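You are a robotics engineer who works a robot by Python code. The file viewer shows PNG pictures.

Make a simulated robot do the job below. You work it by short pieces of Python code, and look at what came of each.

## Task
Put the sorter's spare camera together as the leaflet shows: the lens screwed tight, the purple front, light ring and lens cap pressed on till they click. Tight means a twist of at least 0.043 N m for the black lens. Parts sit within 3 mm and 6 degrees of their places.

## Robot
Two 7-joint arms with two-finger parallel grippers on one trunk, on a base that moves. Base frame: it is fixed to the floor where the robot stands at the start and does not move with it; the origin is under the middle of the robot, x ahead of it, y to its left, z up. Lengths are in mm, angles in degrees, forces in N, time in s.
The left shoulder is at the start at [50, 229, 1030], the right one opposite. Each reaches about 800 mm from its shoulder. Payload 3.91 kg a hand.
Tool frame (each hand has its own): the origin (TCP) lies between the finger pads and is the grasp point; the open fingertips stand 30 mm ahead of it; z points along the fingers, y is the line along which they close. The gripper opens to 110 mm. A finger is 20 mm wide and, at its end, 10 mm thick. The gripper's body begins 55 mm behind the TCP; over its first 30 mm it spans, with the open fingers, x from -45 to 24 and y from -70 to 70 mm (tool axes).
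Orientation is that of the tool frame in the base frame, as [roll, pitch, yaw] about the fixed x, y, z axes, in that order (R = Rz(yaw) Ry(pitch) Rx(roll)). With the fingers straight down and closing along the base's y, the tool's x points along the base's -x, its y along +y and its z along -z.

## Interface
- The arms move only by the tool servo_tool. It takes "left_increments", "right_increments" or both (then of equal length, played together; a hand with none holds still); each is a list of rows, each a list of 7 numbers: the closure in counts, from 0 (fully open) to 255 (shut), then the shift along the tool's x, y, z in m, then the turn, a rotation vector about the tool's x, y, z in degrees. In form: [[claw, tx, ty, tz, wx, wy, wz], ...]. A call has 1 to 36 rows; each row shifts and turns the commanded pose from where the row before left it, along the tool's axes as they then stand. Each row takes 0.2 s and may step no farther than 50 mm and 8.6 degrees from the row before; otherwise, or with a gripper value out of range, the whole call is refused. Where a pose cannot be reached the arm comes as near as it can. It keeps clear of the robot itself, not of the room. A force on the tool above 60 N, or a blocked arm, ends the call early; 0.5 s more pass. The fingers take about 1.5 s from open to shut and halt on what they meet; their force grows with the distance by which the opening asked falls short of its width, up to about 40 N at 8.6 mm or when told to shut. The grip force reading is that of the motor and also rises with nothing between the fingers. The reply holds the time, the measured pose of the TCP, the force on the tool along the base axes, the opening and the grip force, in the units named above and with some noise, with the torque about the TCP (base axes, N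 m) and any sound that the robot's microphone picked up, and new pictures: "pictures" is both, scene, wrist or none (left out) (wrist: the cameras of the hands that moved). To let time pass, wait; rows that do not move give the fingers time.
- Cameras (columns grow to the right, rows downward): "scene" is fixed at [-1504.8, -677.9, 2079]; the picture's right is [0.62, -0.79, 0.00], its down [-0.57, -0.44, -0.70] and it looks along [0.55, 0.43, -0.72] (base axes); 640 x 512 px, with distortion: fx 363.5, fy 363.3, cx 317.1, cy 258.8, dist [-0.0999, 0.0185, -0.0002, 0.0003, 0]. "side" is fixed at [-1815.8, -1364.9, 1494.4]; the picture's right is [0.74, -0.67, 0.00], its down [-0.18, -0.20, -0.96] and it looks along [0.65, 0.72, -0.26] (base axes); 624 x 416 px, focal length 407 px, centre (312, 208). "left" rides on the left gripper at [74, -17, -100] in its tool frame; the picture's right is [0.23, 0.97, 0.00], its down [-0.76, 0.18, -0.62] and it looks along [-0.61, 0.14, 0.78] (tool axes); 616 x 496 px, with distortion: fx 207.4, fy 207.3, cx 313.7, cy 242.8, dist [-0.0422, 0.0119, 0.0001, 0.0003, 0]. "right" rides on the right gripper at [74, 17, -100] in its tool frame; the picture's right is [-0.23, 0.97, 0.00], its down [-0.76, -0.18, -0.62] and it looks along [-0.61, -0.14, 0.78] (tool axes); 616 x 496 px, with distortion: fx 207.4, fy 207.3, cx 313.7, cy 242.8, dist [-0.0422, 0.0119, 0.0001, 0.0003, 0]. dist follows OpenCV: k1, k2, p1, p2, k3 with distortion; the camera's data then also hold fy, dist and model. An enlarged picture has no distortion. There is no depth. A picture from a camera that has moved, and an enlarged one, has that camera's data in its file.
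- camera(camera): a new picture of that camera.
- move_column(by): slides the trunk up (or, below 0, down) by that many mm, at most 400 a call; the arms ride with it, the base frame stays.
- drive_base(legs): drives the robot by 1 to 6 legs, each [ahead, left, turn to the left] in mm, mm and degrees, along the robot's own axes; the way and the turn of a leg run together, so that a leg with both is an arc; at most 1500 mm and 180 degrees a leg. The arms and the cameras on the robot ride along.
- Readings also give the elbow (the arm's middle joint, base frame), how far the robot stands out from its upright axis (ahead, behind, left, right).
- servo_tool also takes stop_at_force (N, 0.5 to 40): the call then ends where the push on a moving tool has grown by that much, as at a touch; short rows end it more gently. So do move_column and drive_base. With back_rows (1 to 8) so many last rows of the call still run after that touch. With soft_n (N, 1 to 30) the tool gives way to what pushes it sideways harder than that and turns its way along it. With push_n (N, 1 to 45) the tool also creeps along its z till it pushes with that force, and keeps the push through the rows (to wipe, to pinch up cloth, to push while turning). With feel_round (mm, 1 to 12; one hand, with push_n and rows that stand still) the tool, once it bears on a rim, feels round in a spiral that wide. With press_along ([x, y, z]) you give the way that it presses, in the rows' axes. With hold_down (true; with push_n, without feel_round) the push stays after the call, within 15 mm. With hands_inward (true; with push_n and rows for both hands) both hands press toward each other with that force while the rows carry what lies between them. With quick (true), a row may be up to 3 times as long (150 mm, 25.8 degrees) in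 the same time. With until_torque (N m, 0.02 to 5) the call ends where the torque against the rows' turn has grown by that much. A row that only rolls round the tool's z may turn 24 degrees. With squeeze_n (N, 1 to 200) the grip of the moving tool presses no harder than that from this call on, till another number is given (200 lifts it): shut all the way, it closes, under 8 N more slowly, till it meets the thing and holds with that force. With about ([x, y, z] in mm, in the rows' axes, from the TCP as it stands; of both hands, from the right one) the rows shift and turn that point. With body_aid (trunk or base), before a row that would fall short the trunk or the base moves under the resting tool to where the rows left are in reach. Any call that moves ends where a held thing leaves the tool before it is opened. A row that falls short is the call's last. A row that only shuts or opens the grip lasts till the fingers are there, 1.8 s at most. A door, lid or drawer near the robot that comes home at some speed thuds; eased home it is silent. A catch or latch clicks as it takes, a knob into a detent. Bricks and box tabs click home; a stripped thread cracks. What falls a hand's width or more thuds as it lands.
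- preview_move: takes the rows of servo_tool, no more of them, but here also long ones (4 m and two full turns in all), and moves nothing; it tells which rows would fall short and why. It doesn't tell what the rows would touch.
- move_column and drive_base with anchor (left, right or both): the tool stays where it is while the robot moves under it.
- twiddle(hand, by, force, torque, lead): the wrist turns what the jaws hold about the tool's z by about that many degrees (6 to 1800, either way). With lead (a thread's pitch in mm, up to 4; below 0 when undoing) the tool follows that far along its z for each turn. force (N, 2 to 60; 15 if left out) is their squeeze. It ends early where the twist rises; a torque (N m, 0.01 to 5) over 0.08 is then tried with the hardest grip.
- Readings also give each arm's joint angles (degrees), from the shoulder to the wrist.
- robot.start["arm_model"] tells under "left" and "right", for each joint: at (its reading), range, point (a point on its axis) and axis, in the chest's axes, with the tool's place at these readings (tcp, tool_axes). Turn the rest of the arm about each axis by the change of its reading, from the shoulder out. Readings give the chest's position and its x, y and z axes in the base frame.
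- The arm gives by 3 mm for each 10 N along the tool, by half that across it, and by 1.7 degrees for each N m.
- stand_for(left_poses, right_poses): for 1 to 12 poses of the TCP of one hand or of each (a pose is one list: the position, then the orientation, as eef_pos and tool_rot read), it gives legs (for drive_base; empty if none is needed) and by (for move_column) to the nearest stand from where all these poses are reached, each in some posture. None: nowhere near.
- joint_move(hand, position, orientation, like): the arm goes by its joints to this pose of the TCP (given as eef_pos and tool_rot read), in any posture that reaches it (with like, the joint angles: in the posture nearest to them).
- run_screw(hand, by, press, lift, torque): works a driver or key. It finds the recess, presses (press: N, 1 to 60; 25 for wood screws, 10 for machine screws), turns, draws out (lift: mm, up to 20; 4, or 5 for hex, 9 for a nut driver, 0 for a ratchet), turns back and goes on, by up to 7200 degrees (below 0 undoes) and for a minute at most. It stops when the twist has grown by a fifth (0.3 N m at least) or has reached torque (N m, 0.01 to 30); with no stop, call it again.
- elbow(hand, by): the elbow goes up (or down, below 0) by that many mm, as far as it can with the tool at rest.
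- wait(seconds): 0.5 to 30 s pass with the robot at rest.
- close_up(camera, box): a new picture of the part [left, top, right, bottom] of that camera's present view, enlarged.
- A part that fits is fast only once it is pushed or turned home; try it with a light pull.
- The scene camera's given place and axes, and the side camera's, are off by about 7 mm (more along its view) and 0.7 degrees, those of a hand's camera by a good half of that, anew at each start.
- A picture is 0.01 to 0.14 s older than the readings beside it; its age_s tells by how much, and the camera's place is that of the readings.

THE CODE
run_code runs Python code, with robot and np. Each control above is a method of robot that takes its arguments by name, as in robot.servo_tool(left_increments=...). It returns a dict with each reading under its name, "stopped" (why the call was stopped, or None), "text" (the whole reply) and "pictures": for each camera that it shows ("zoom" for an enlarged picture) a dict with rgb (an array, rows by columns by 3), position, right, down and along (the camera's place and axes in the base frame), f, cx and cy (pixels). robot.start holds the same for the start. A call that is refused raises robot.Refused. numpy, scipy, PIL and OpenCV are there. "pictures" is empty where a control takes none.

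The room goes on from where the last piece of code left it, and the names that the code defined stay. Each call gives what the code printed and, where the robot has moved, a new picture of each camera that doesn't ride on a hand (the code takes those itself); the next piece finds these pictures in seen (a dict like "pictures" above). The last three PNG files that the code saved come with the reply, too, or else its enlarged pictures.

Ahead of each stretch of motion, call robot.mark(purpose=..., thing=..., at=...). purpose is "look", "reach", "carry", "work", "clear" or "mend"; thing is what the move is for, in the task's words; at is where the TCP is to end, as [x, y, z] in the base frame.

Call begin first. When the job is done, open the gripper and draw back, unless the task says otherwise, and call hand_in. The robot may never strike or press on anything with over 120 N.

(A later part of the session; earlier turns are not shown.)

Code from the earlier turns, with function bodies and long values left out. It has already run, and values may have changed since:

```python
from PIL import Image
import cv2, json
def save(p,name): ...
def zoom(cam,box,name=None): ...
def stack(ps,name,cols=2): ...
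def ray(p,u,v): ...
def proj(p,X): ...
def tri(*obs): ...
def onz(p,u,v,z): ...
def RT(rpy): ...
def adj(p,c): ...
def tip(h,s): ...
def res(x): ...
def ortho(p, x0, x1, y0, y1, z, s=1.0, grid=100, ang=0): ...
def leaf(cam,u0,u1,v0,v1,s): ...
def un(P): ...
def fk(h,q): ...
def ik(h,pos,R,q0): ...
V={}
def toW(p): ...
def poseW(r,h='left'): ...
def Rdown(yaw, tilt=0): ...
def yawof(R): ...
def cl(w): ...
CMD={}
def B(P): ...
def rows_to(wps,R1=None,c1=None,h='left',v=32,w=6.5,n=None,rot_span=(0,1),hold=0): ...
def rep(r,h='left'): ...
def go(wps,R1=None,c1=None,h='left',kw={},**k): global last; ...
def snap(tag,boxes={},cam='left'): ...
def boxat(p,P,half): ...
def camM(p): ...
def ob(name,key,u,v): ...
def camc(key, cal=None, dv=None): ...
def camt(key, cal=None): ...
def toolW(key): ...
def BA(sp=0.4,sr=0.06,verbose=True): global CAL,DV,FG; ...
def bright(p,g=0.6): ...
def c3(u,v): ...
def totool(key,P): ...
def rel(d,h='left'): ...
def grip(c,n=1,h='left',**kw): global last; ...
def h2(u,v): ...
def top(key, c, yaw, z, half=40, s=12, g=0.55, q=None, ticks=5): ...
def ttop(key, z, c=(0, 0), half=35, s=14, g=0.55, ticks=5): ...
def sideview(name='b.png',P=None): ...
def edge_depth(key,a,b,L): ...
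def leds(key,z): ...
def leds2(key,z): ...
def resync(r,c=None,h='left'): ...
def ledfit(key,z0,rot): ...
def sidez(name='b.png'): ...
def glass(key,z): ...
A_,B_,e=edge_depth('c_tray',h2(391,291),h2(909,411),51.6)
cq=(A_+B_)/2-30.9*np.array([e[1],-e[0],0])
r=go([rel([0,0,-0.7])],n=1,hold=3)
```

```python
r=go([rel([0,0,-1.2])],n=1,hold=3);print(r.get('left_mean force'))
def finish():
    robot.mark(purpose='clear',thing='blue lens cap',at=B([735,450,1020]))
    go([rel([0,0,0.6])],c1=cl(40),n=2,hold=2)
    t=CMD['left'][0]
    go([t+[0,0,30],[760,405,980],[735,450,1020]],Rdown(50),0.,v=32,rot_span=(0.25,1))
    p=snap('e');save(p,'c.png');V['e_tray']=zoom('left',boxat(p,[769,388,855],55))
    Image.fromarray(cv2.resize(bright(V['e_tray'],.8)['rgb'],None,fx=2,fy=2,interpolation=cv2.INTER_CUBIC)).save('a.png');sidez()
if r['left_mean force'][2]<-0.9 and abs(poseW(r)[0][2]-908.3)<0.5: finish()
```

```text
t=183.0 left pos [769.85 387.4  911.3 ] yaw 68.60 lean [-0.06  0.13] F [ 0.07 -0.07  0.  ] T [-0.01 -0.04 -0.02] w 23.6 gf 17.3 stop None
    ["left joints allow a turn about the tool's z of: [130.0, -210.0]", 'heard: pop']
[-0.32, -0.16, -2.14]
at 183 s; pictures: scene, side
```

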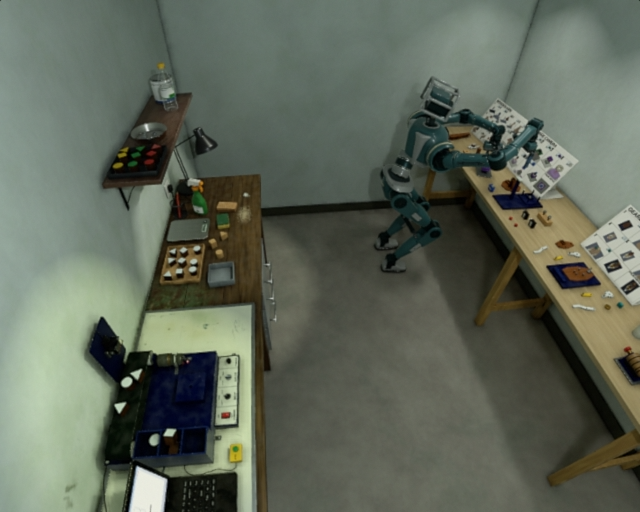

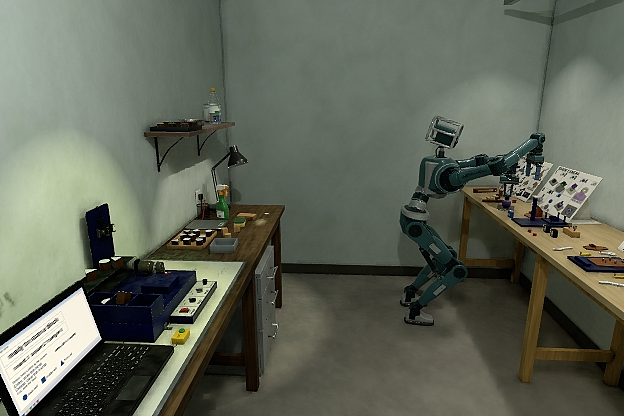

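```python
robot.mark(purpose='mend',thing='blue lens cap',at=B([769.8,388,908]))
go([rel([0,0,-7.5])],n=3)
p=snap('f');V['f_tray']=zoom('left',[240,110,400,239])
Image.fromarray(cv2.resize(bright(V['f_tray'],.7)['rgb'],None,fx=2,fy=2,interpolation=cv2.INTER_CUBIC)).save('a.png');sidez();
A_,B_,e=edge_depth('d_tray',h2(390,296),h2(912,416),51.6);cd=(A_+B_)/2-30.9*np.array([e[1],-e[0],0]);print('seated',cd,leds2('d_tray',cd[2]-8.7))
for z in(59,60,61):print(z,leds2('f_tray',z))
```

```text
t=183.9 left pos [769.21 387.31 918.6 ] yaw 68.70 lean [0.04 0.09] F [-1.09  0.89  0.5 ] T [-0.03 -0.    0.  ] w 23.6 gf 16.7 stop None
    ["left joints allow a turn about the tool's z of: [130.0, -210.0]"]
seated [-0.99 -0.35 58.44] (4, array([-0.62, -0.32]), np.float64(16.983358162973218), np.float64(-0.4302798252686564))
59 (5, array([-0.54,  0.01]), np.float64(17.043796863544156), np.float64(-0.6597335224926889))
60 (5, array([-0.99,  0.12]), np.float64(17.151722820755875), np.float64(-0.659733522492714))
61 (5, array([-1.44,  0.24]), np.float64(17.259648777967588), np.float64(-0.6597335224926801))
at 184 s; pictures: scene, side, a.png, b.png
```

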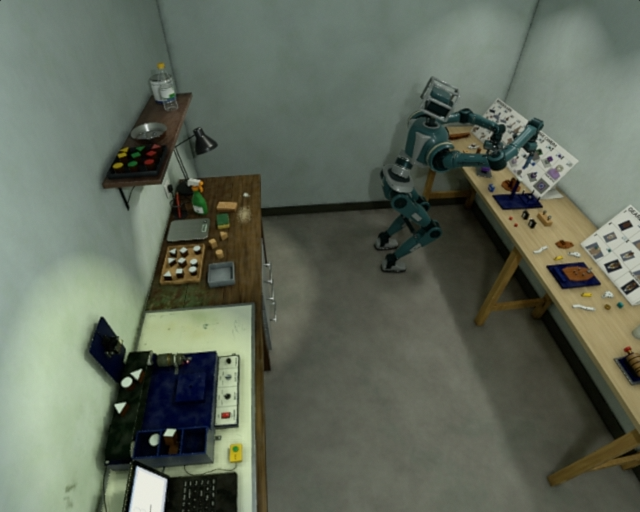

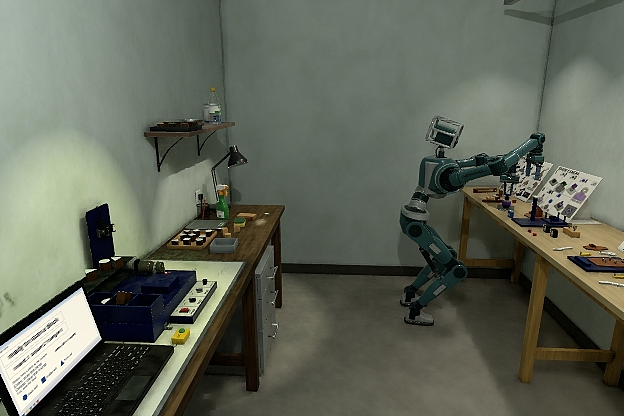

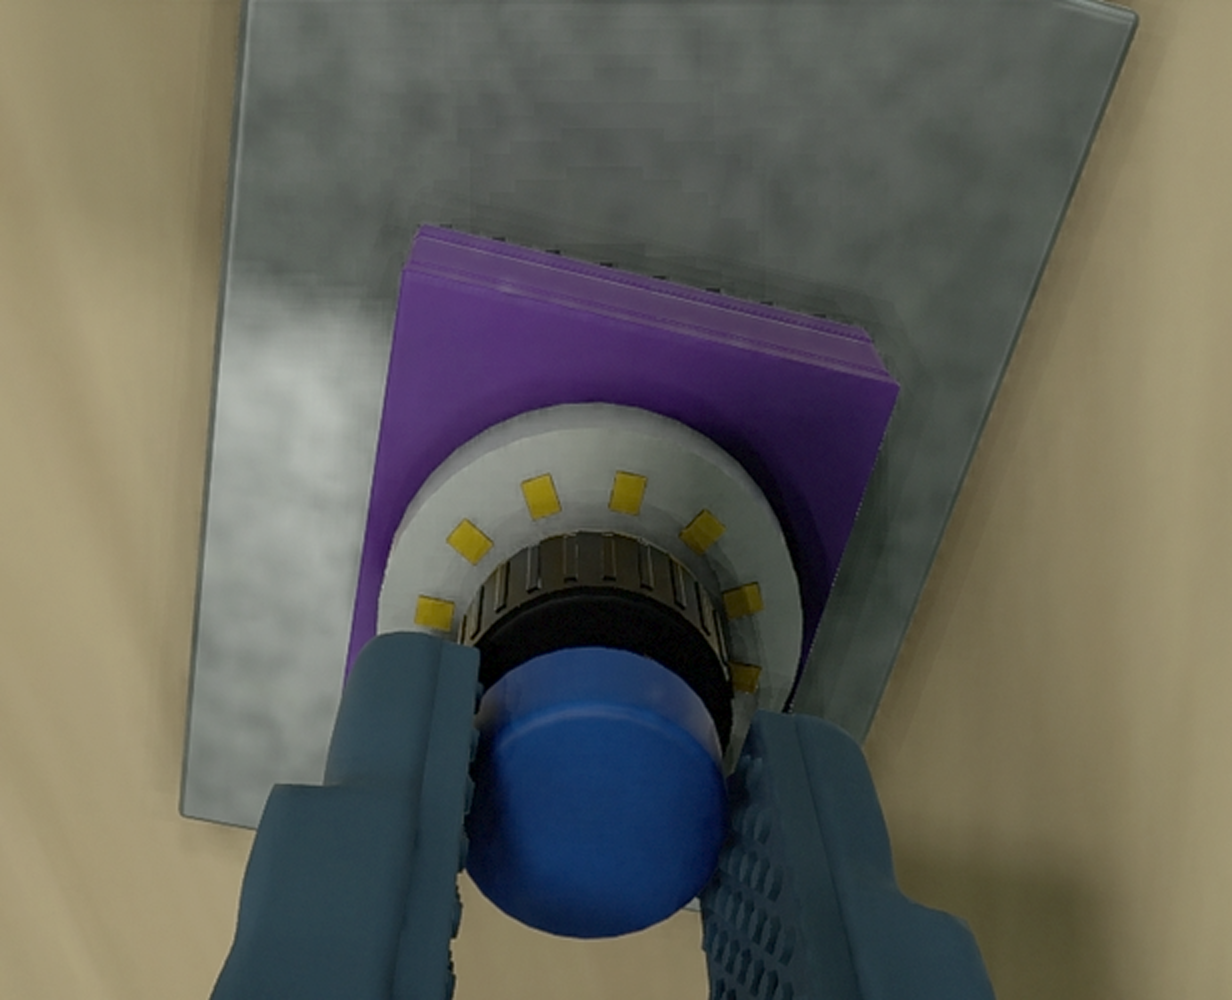

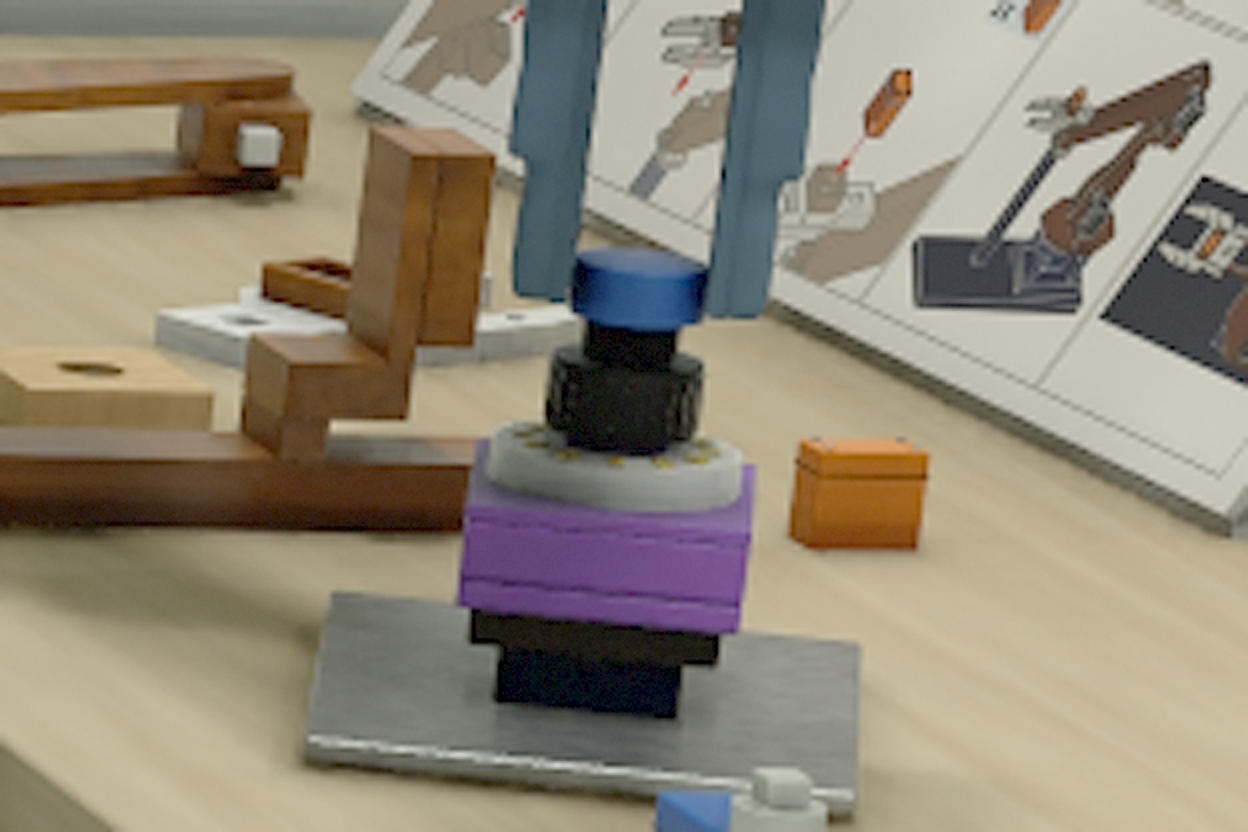

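```python
robot.mark(purpose='work',thing='blue lens cap',at=B([769.5,387.8,908.3]))
r=go([rel([0.3,0.3,1.5]),rel([0.3,0.3,14.5])],n=10,hold=3,kw=dict(stop_at_force=20));print(r.get('left_mean force'))
p=snap('g');V['g_tray']=zoom('left',[240,110,400,239])
Image.fromarray(cv2.resize(bright(V['g_tray'],.7)['rgb'],None,fx=2,fy=2,interpolation=cv2.INTER_CUBIC)).save('a.png');sidez();
print(leds2('g_tray',49.8))
```

```text
t=186.7 left pos [768.76 388.29 908.4 ] yaw 68.80 lean [ 0.02 -0.22] F [ 0.99  0.03 10.6 ] T [ 0.1   0.06 -0.01] w 23.6 gf 16.5 stop None
    ["left joints allow a turn about the tool's z of: [130.0, -210.0]", 'heard: snap']
[1.3, 0.48, 11.15]
(4, array([-0.66, -0.35]), np.float64(16.959421486421164), np.float64(-0.32323163259928905))
at 187 s; pictures: scene, side, a.png, b.png
```

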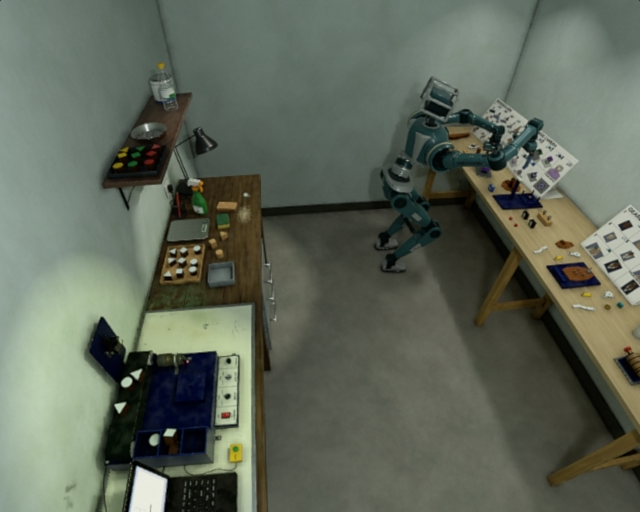

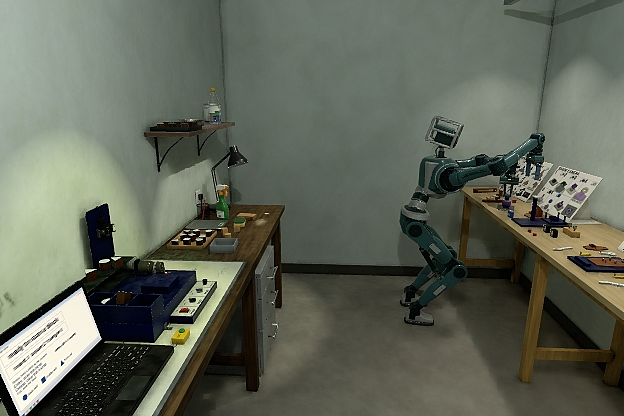

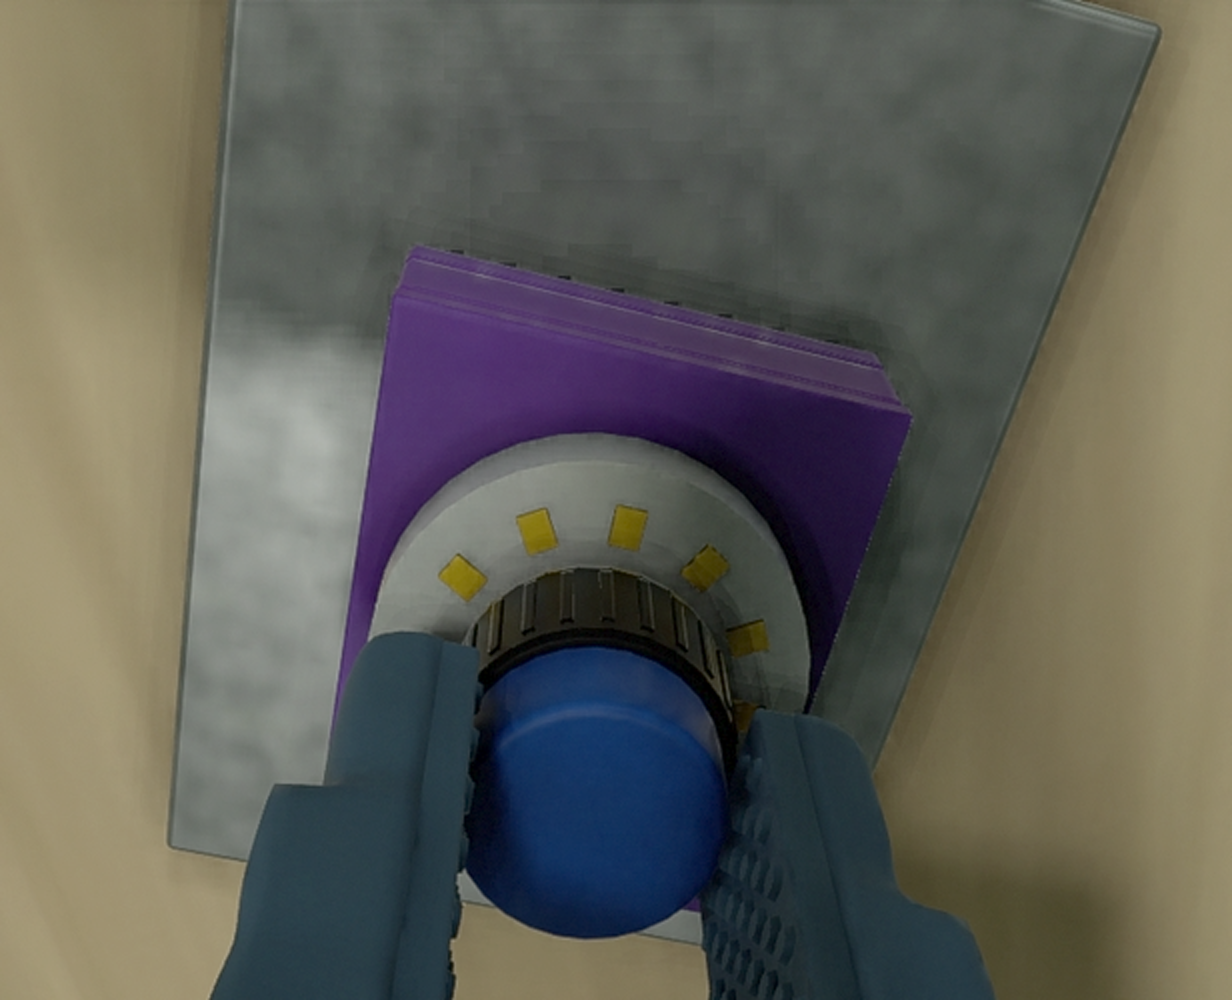

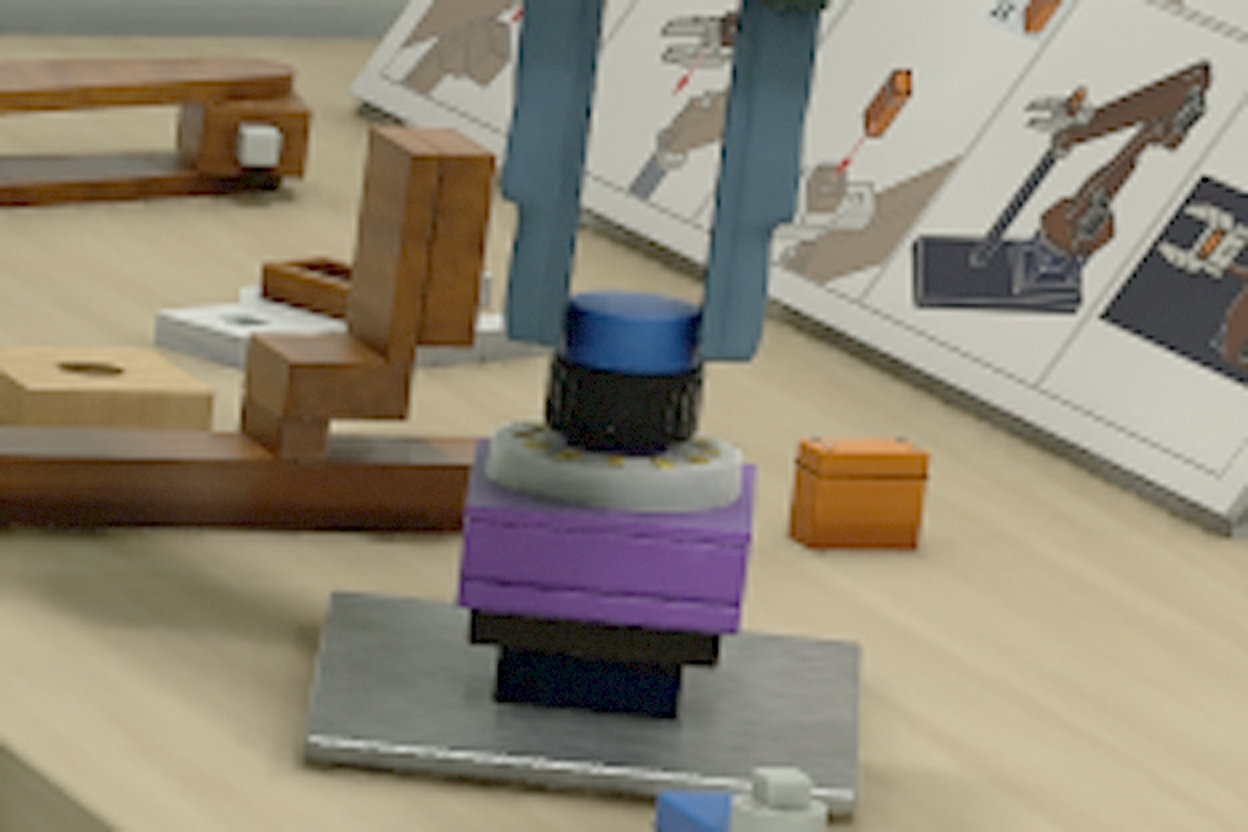

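```python
robot.mark(purpose='clear',thing='blue lens cap',at=B([735,450,1020]))
r=go([rel([0,0,-3.8])],n=3)
grip(cl(40),1)
t=CMD['left'][0]
go([t+[0,0,30],[760,405,980],[735,450,1020]],Rdown(50),0.,v=32,rot_span=(0.25,1))
p=snap('e');save(p,'c.png');V['e_tray']=zoom('left',boxat(p,[769,388,855],55))
Image.fromarray(cv2.resize(bright(V['e_tray'],.8)['rgb'],None,fx=2,fy=2,interpolation=cv2.INTER_CUBIC)).save('a.png');sidez();
```

```text
t=187.4 left pos [768.76 388.29 908.4 ] yaw 68.80 lean [-0.04 -0.09] F [0.67 1.15 3.6 ] T [0.05 0.02 0.  ] w 23.6 gf 17.4 stop None
    ["left joints allow a turn about the tool's z of: [130.0, -210.0]"]
t=188.4 left pos [768.76 388.29 908.5 ] yaw 68.80 lean [0.04 0.09] F [-0.33 -0.65  0.4 ] T [ 0.04  0.02 -0.02] w 40.0 gf 0.1 stop None
    ["left joints allow a turn about the tool's z of: [130.0, -210.0]"]
t=190.1 left pos [ 735.7   449.79 1019.6 ] yaw 50.40 lean [-0.25 -0.31] F [ 0.57  0.02 -0.4 ] T [-0.04  0.01  0.  ] w 110.1 gf 0.0 stop None
    ["left joints allow a turn about the tool's z of: [120.0, -260.0]"]
at 190 s; pictures: scene, side, c.png, a.png, b.png
```

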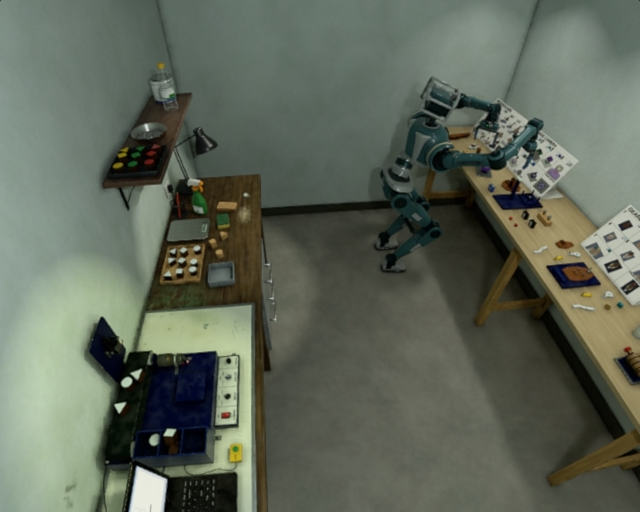

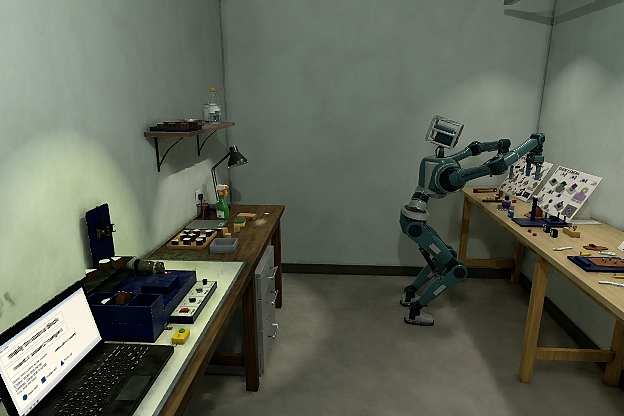

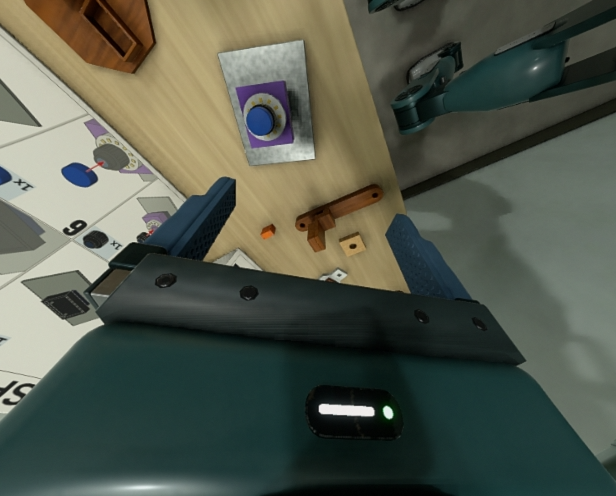

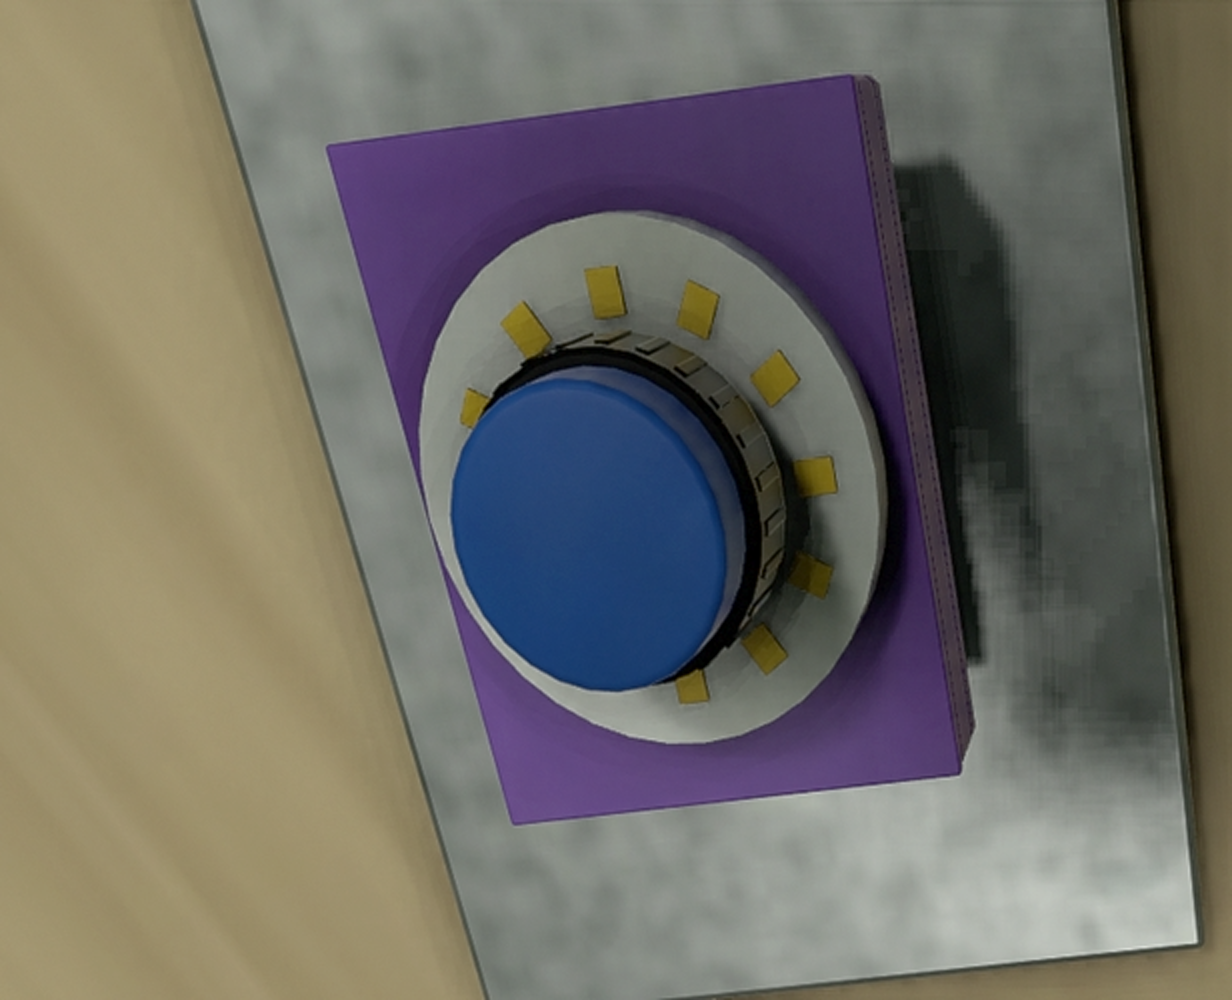

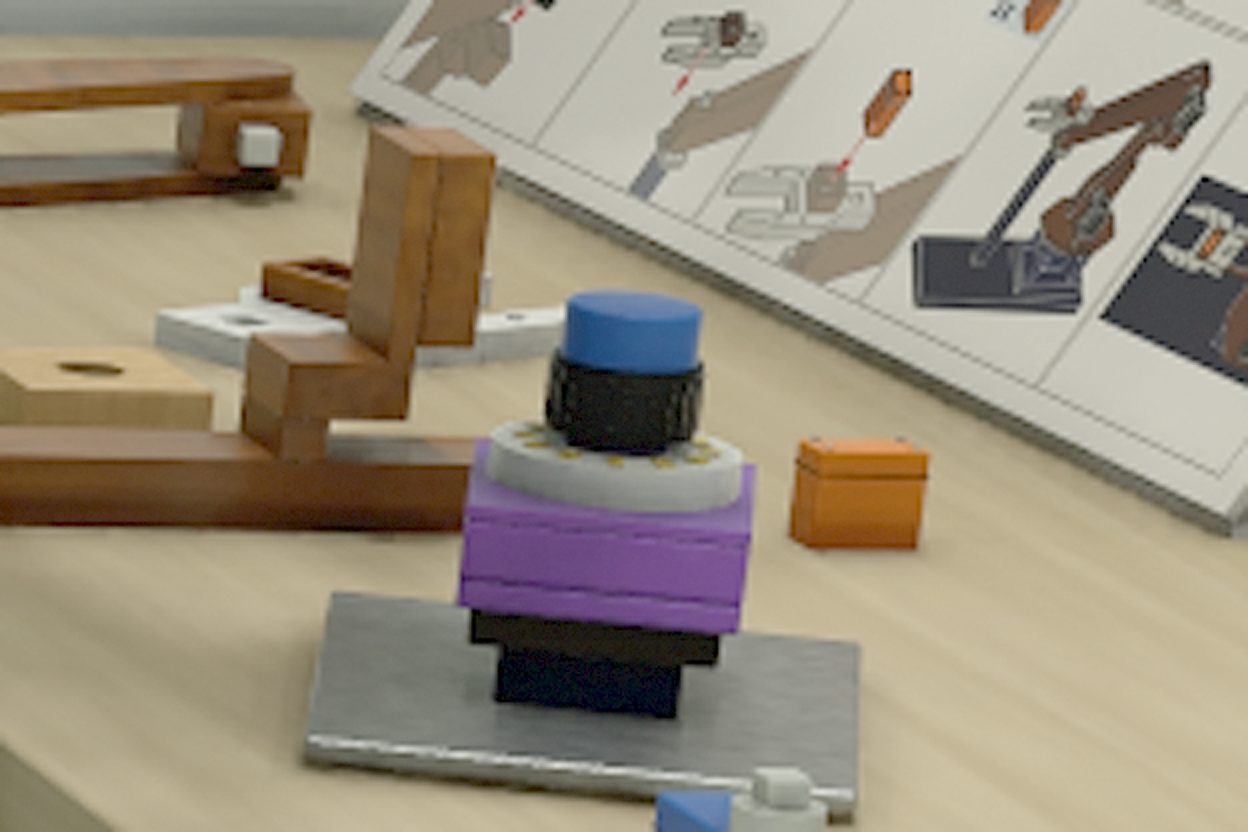

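Request:
hand_in()

```text
Handed in.
```

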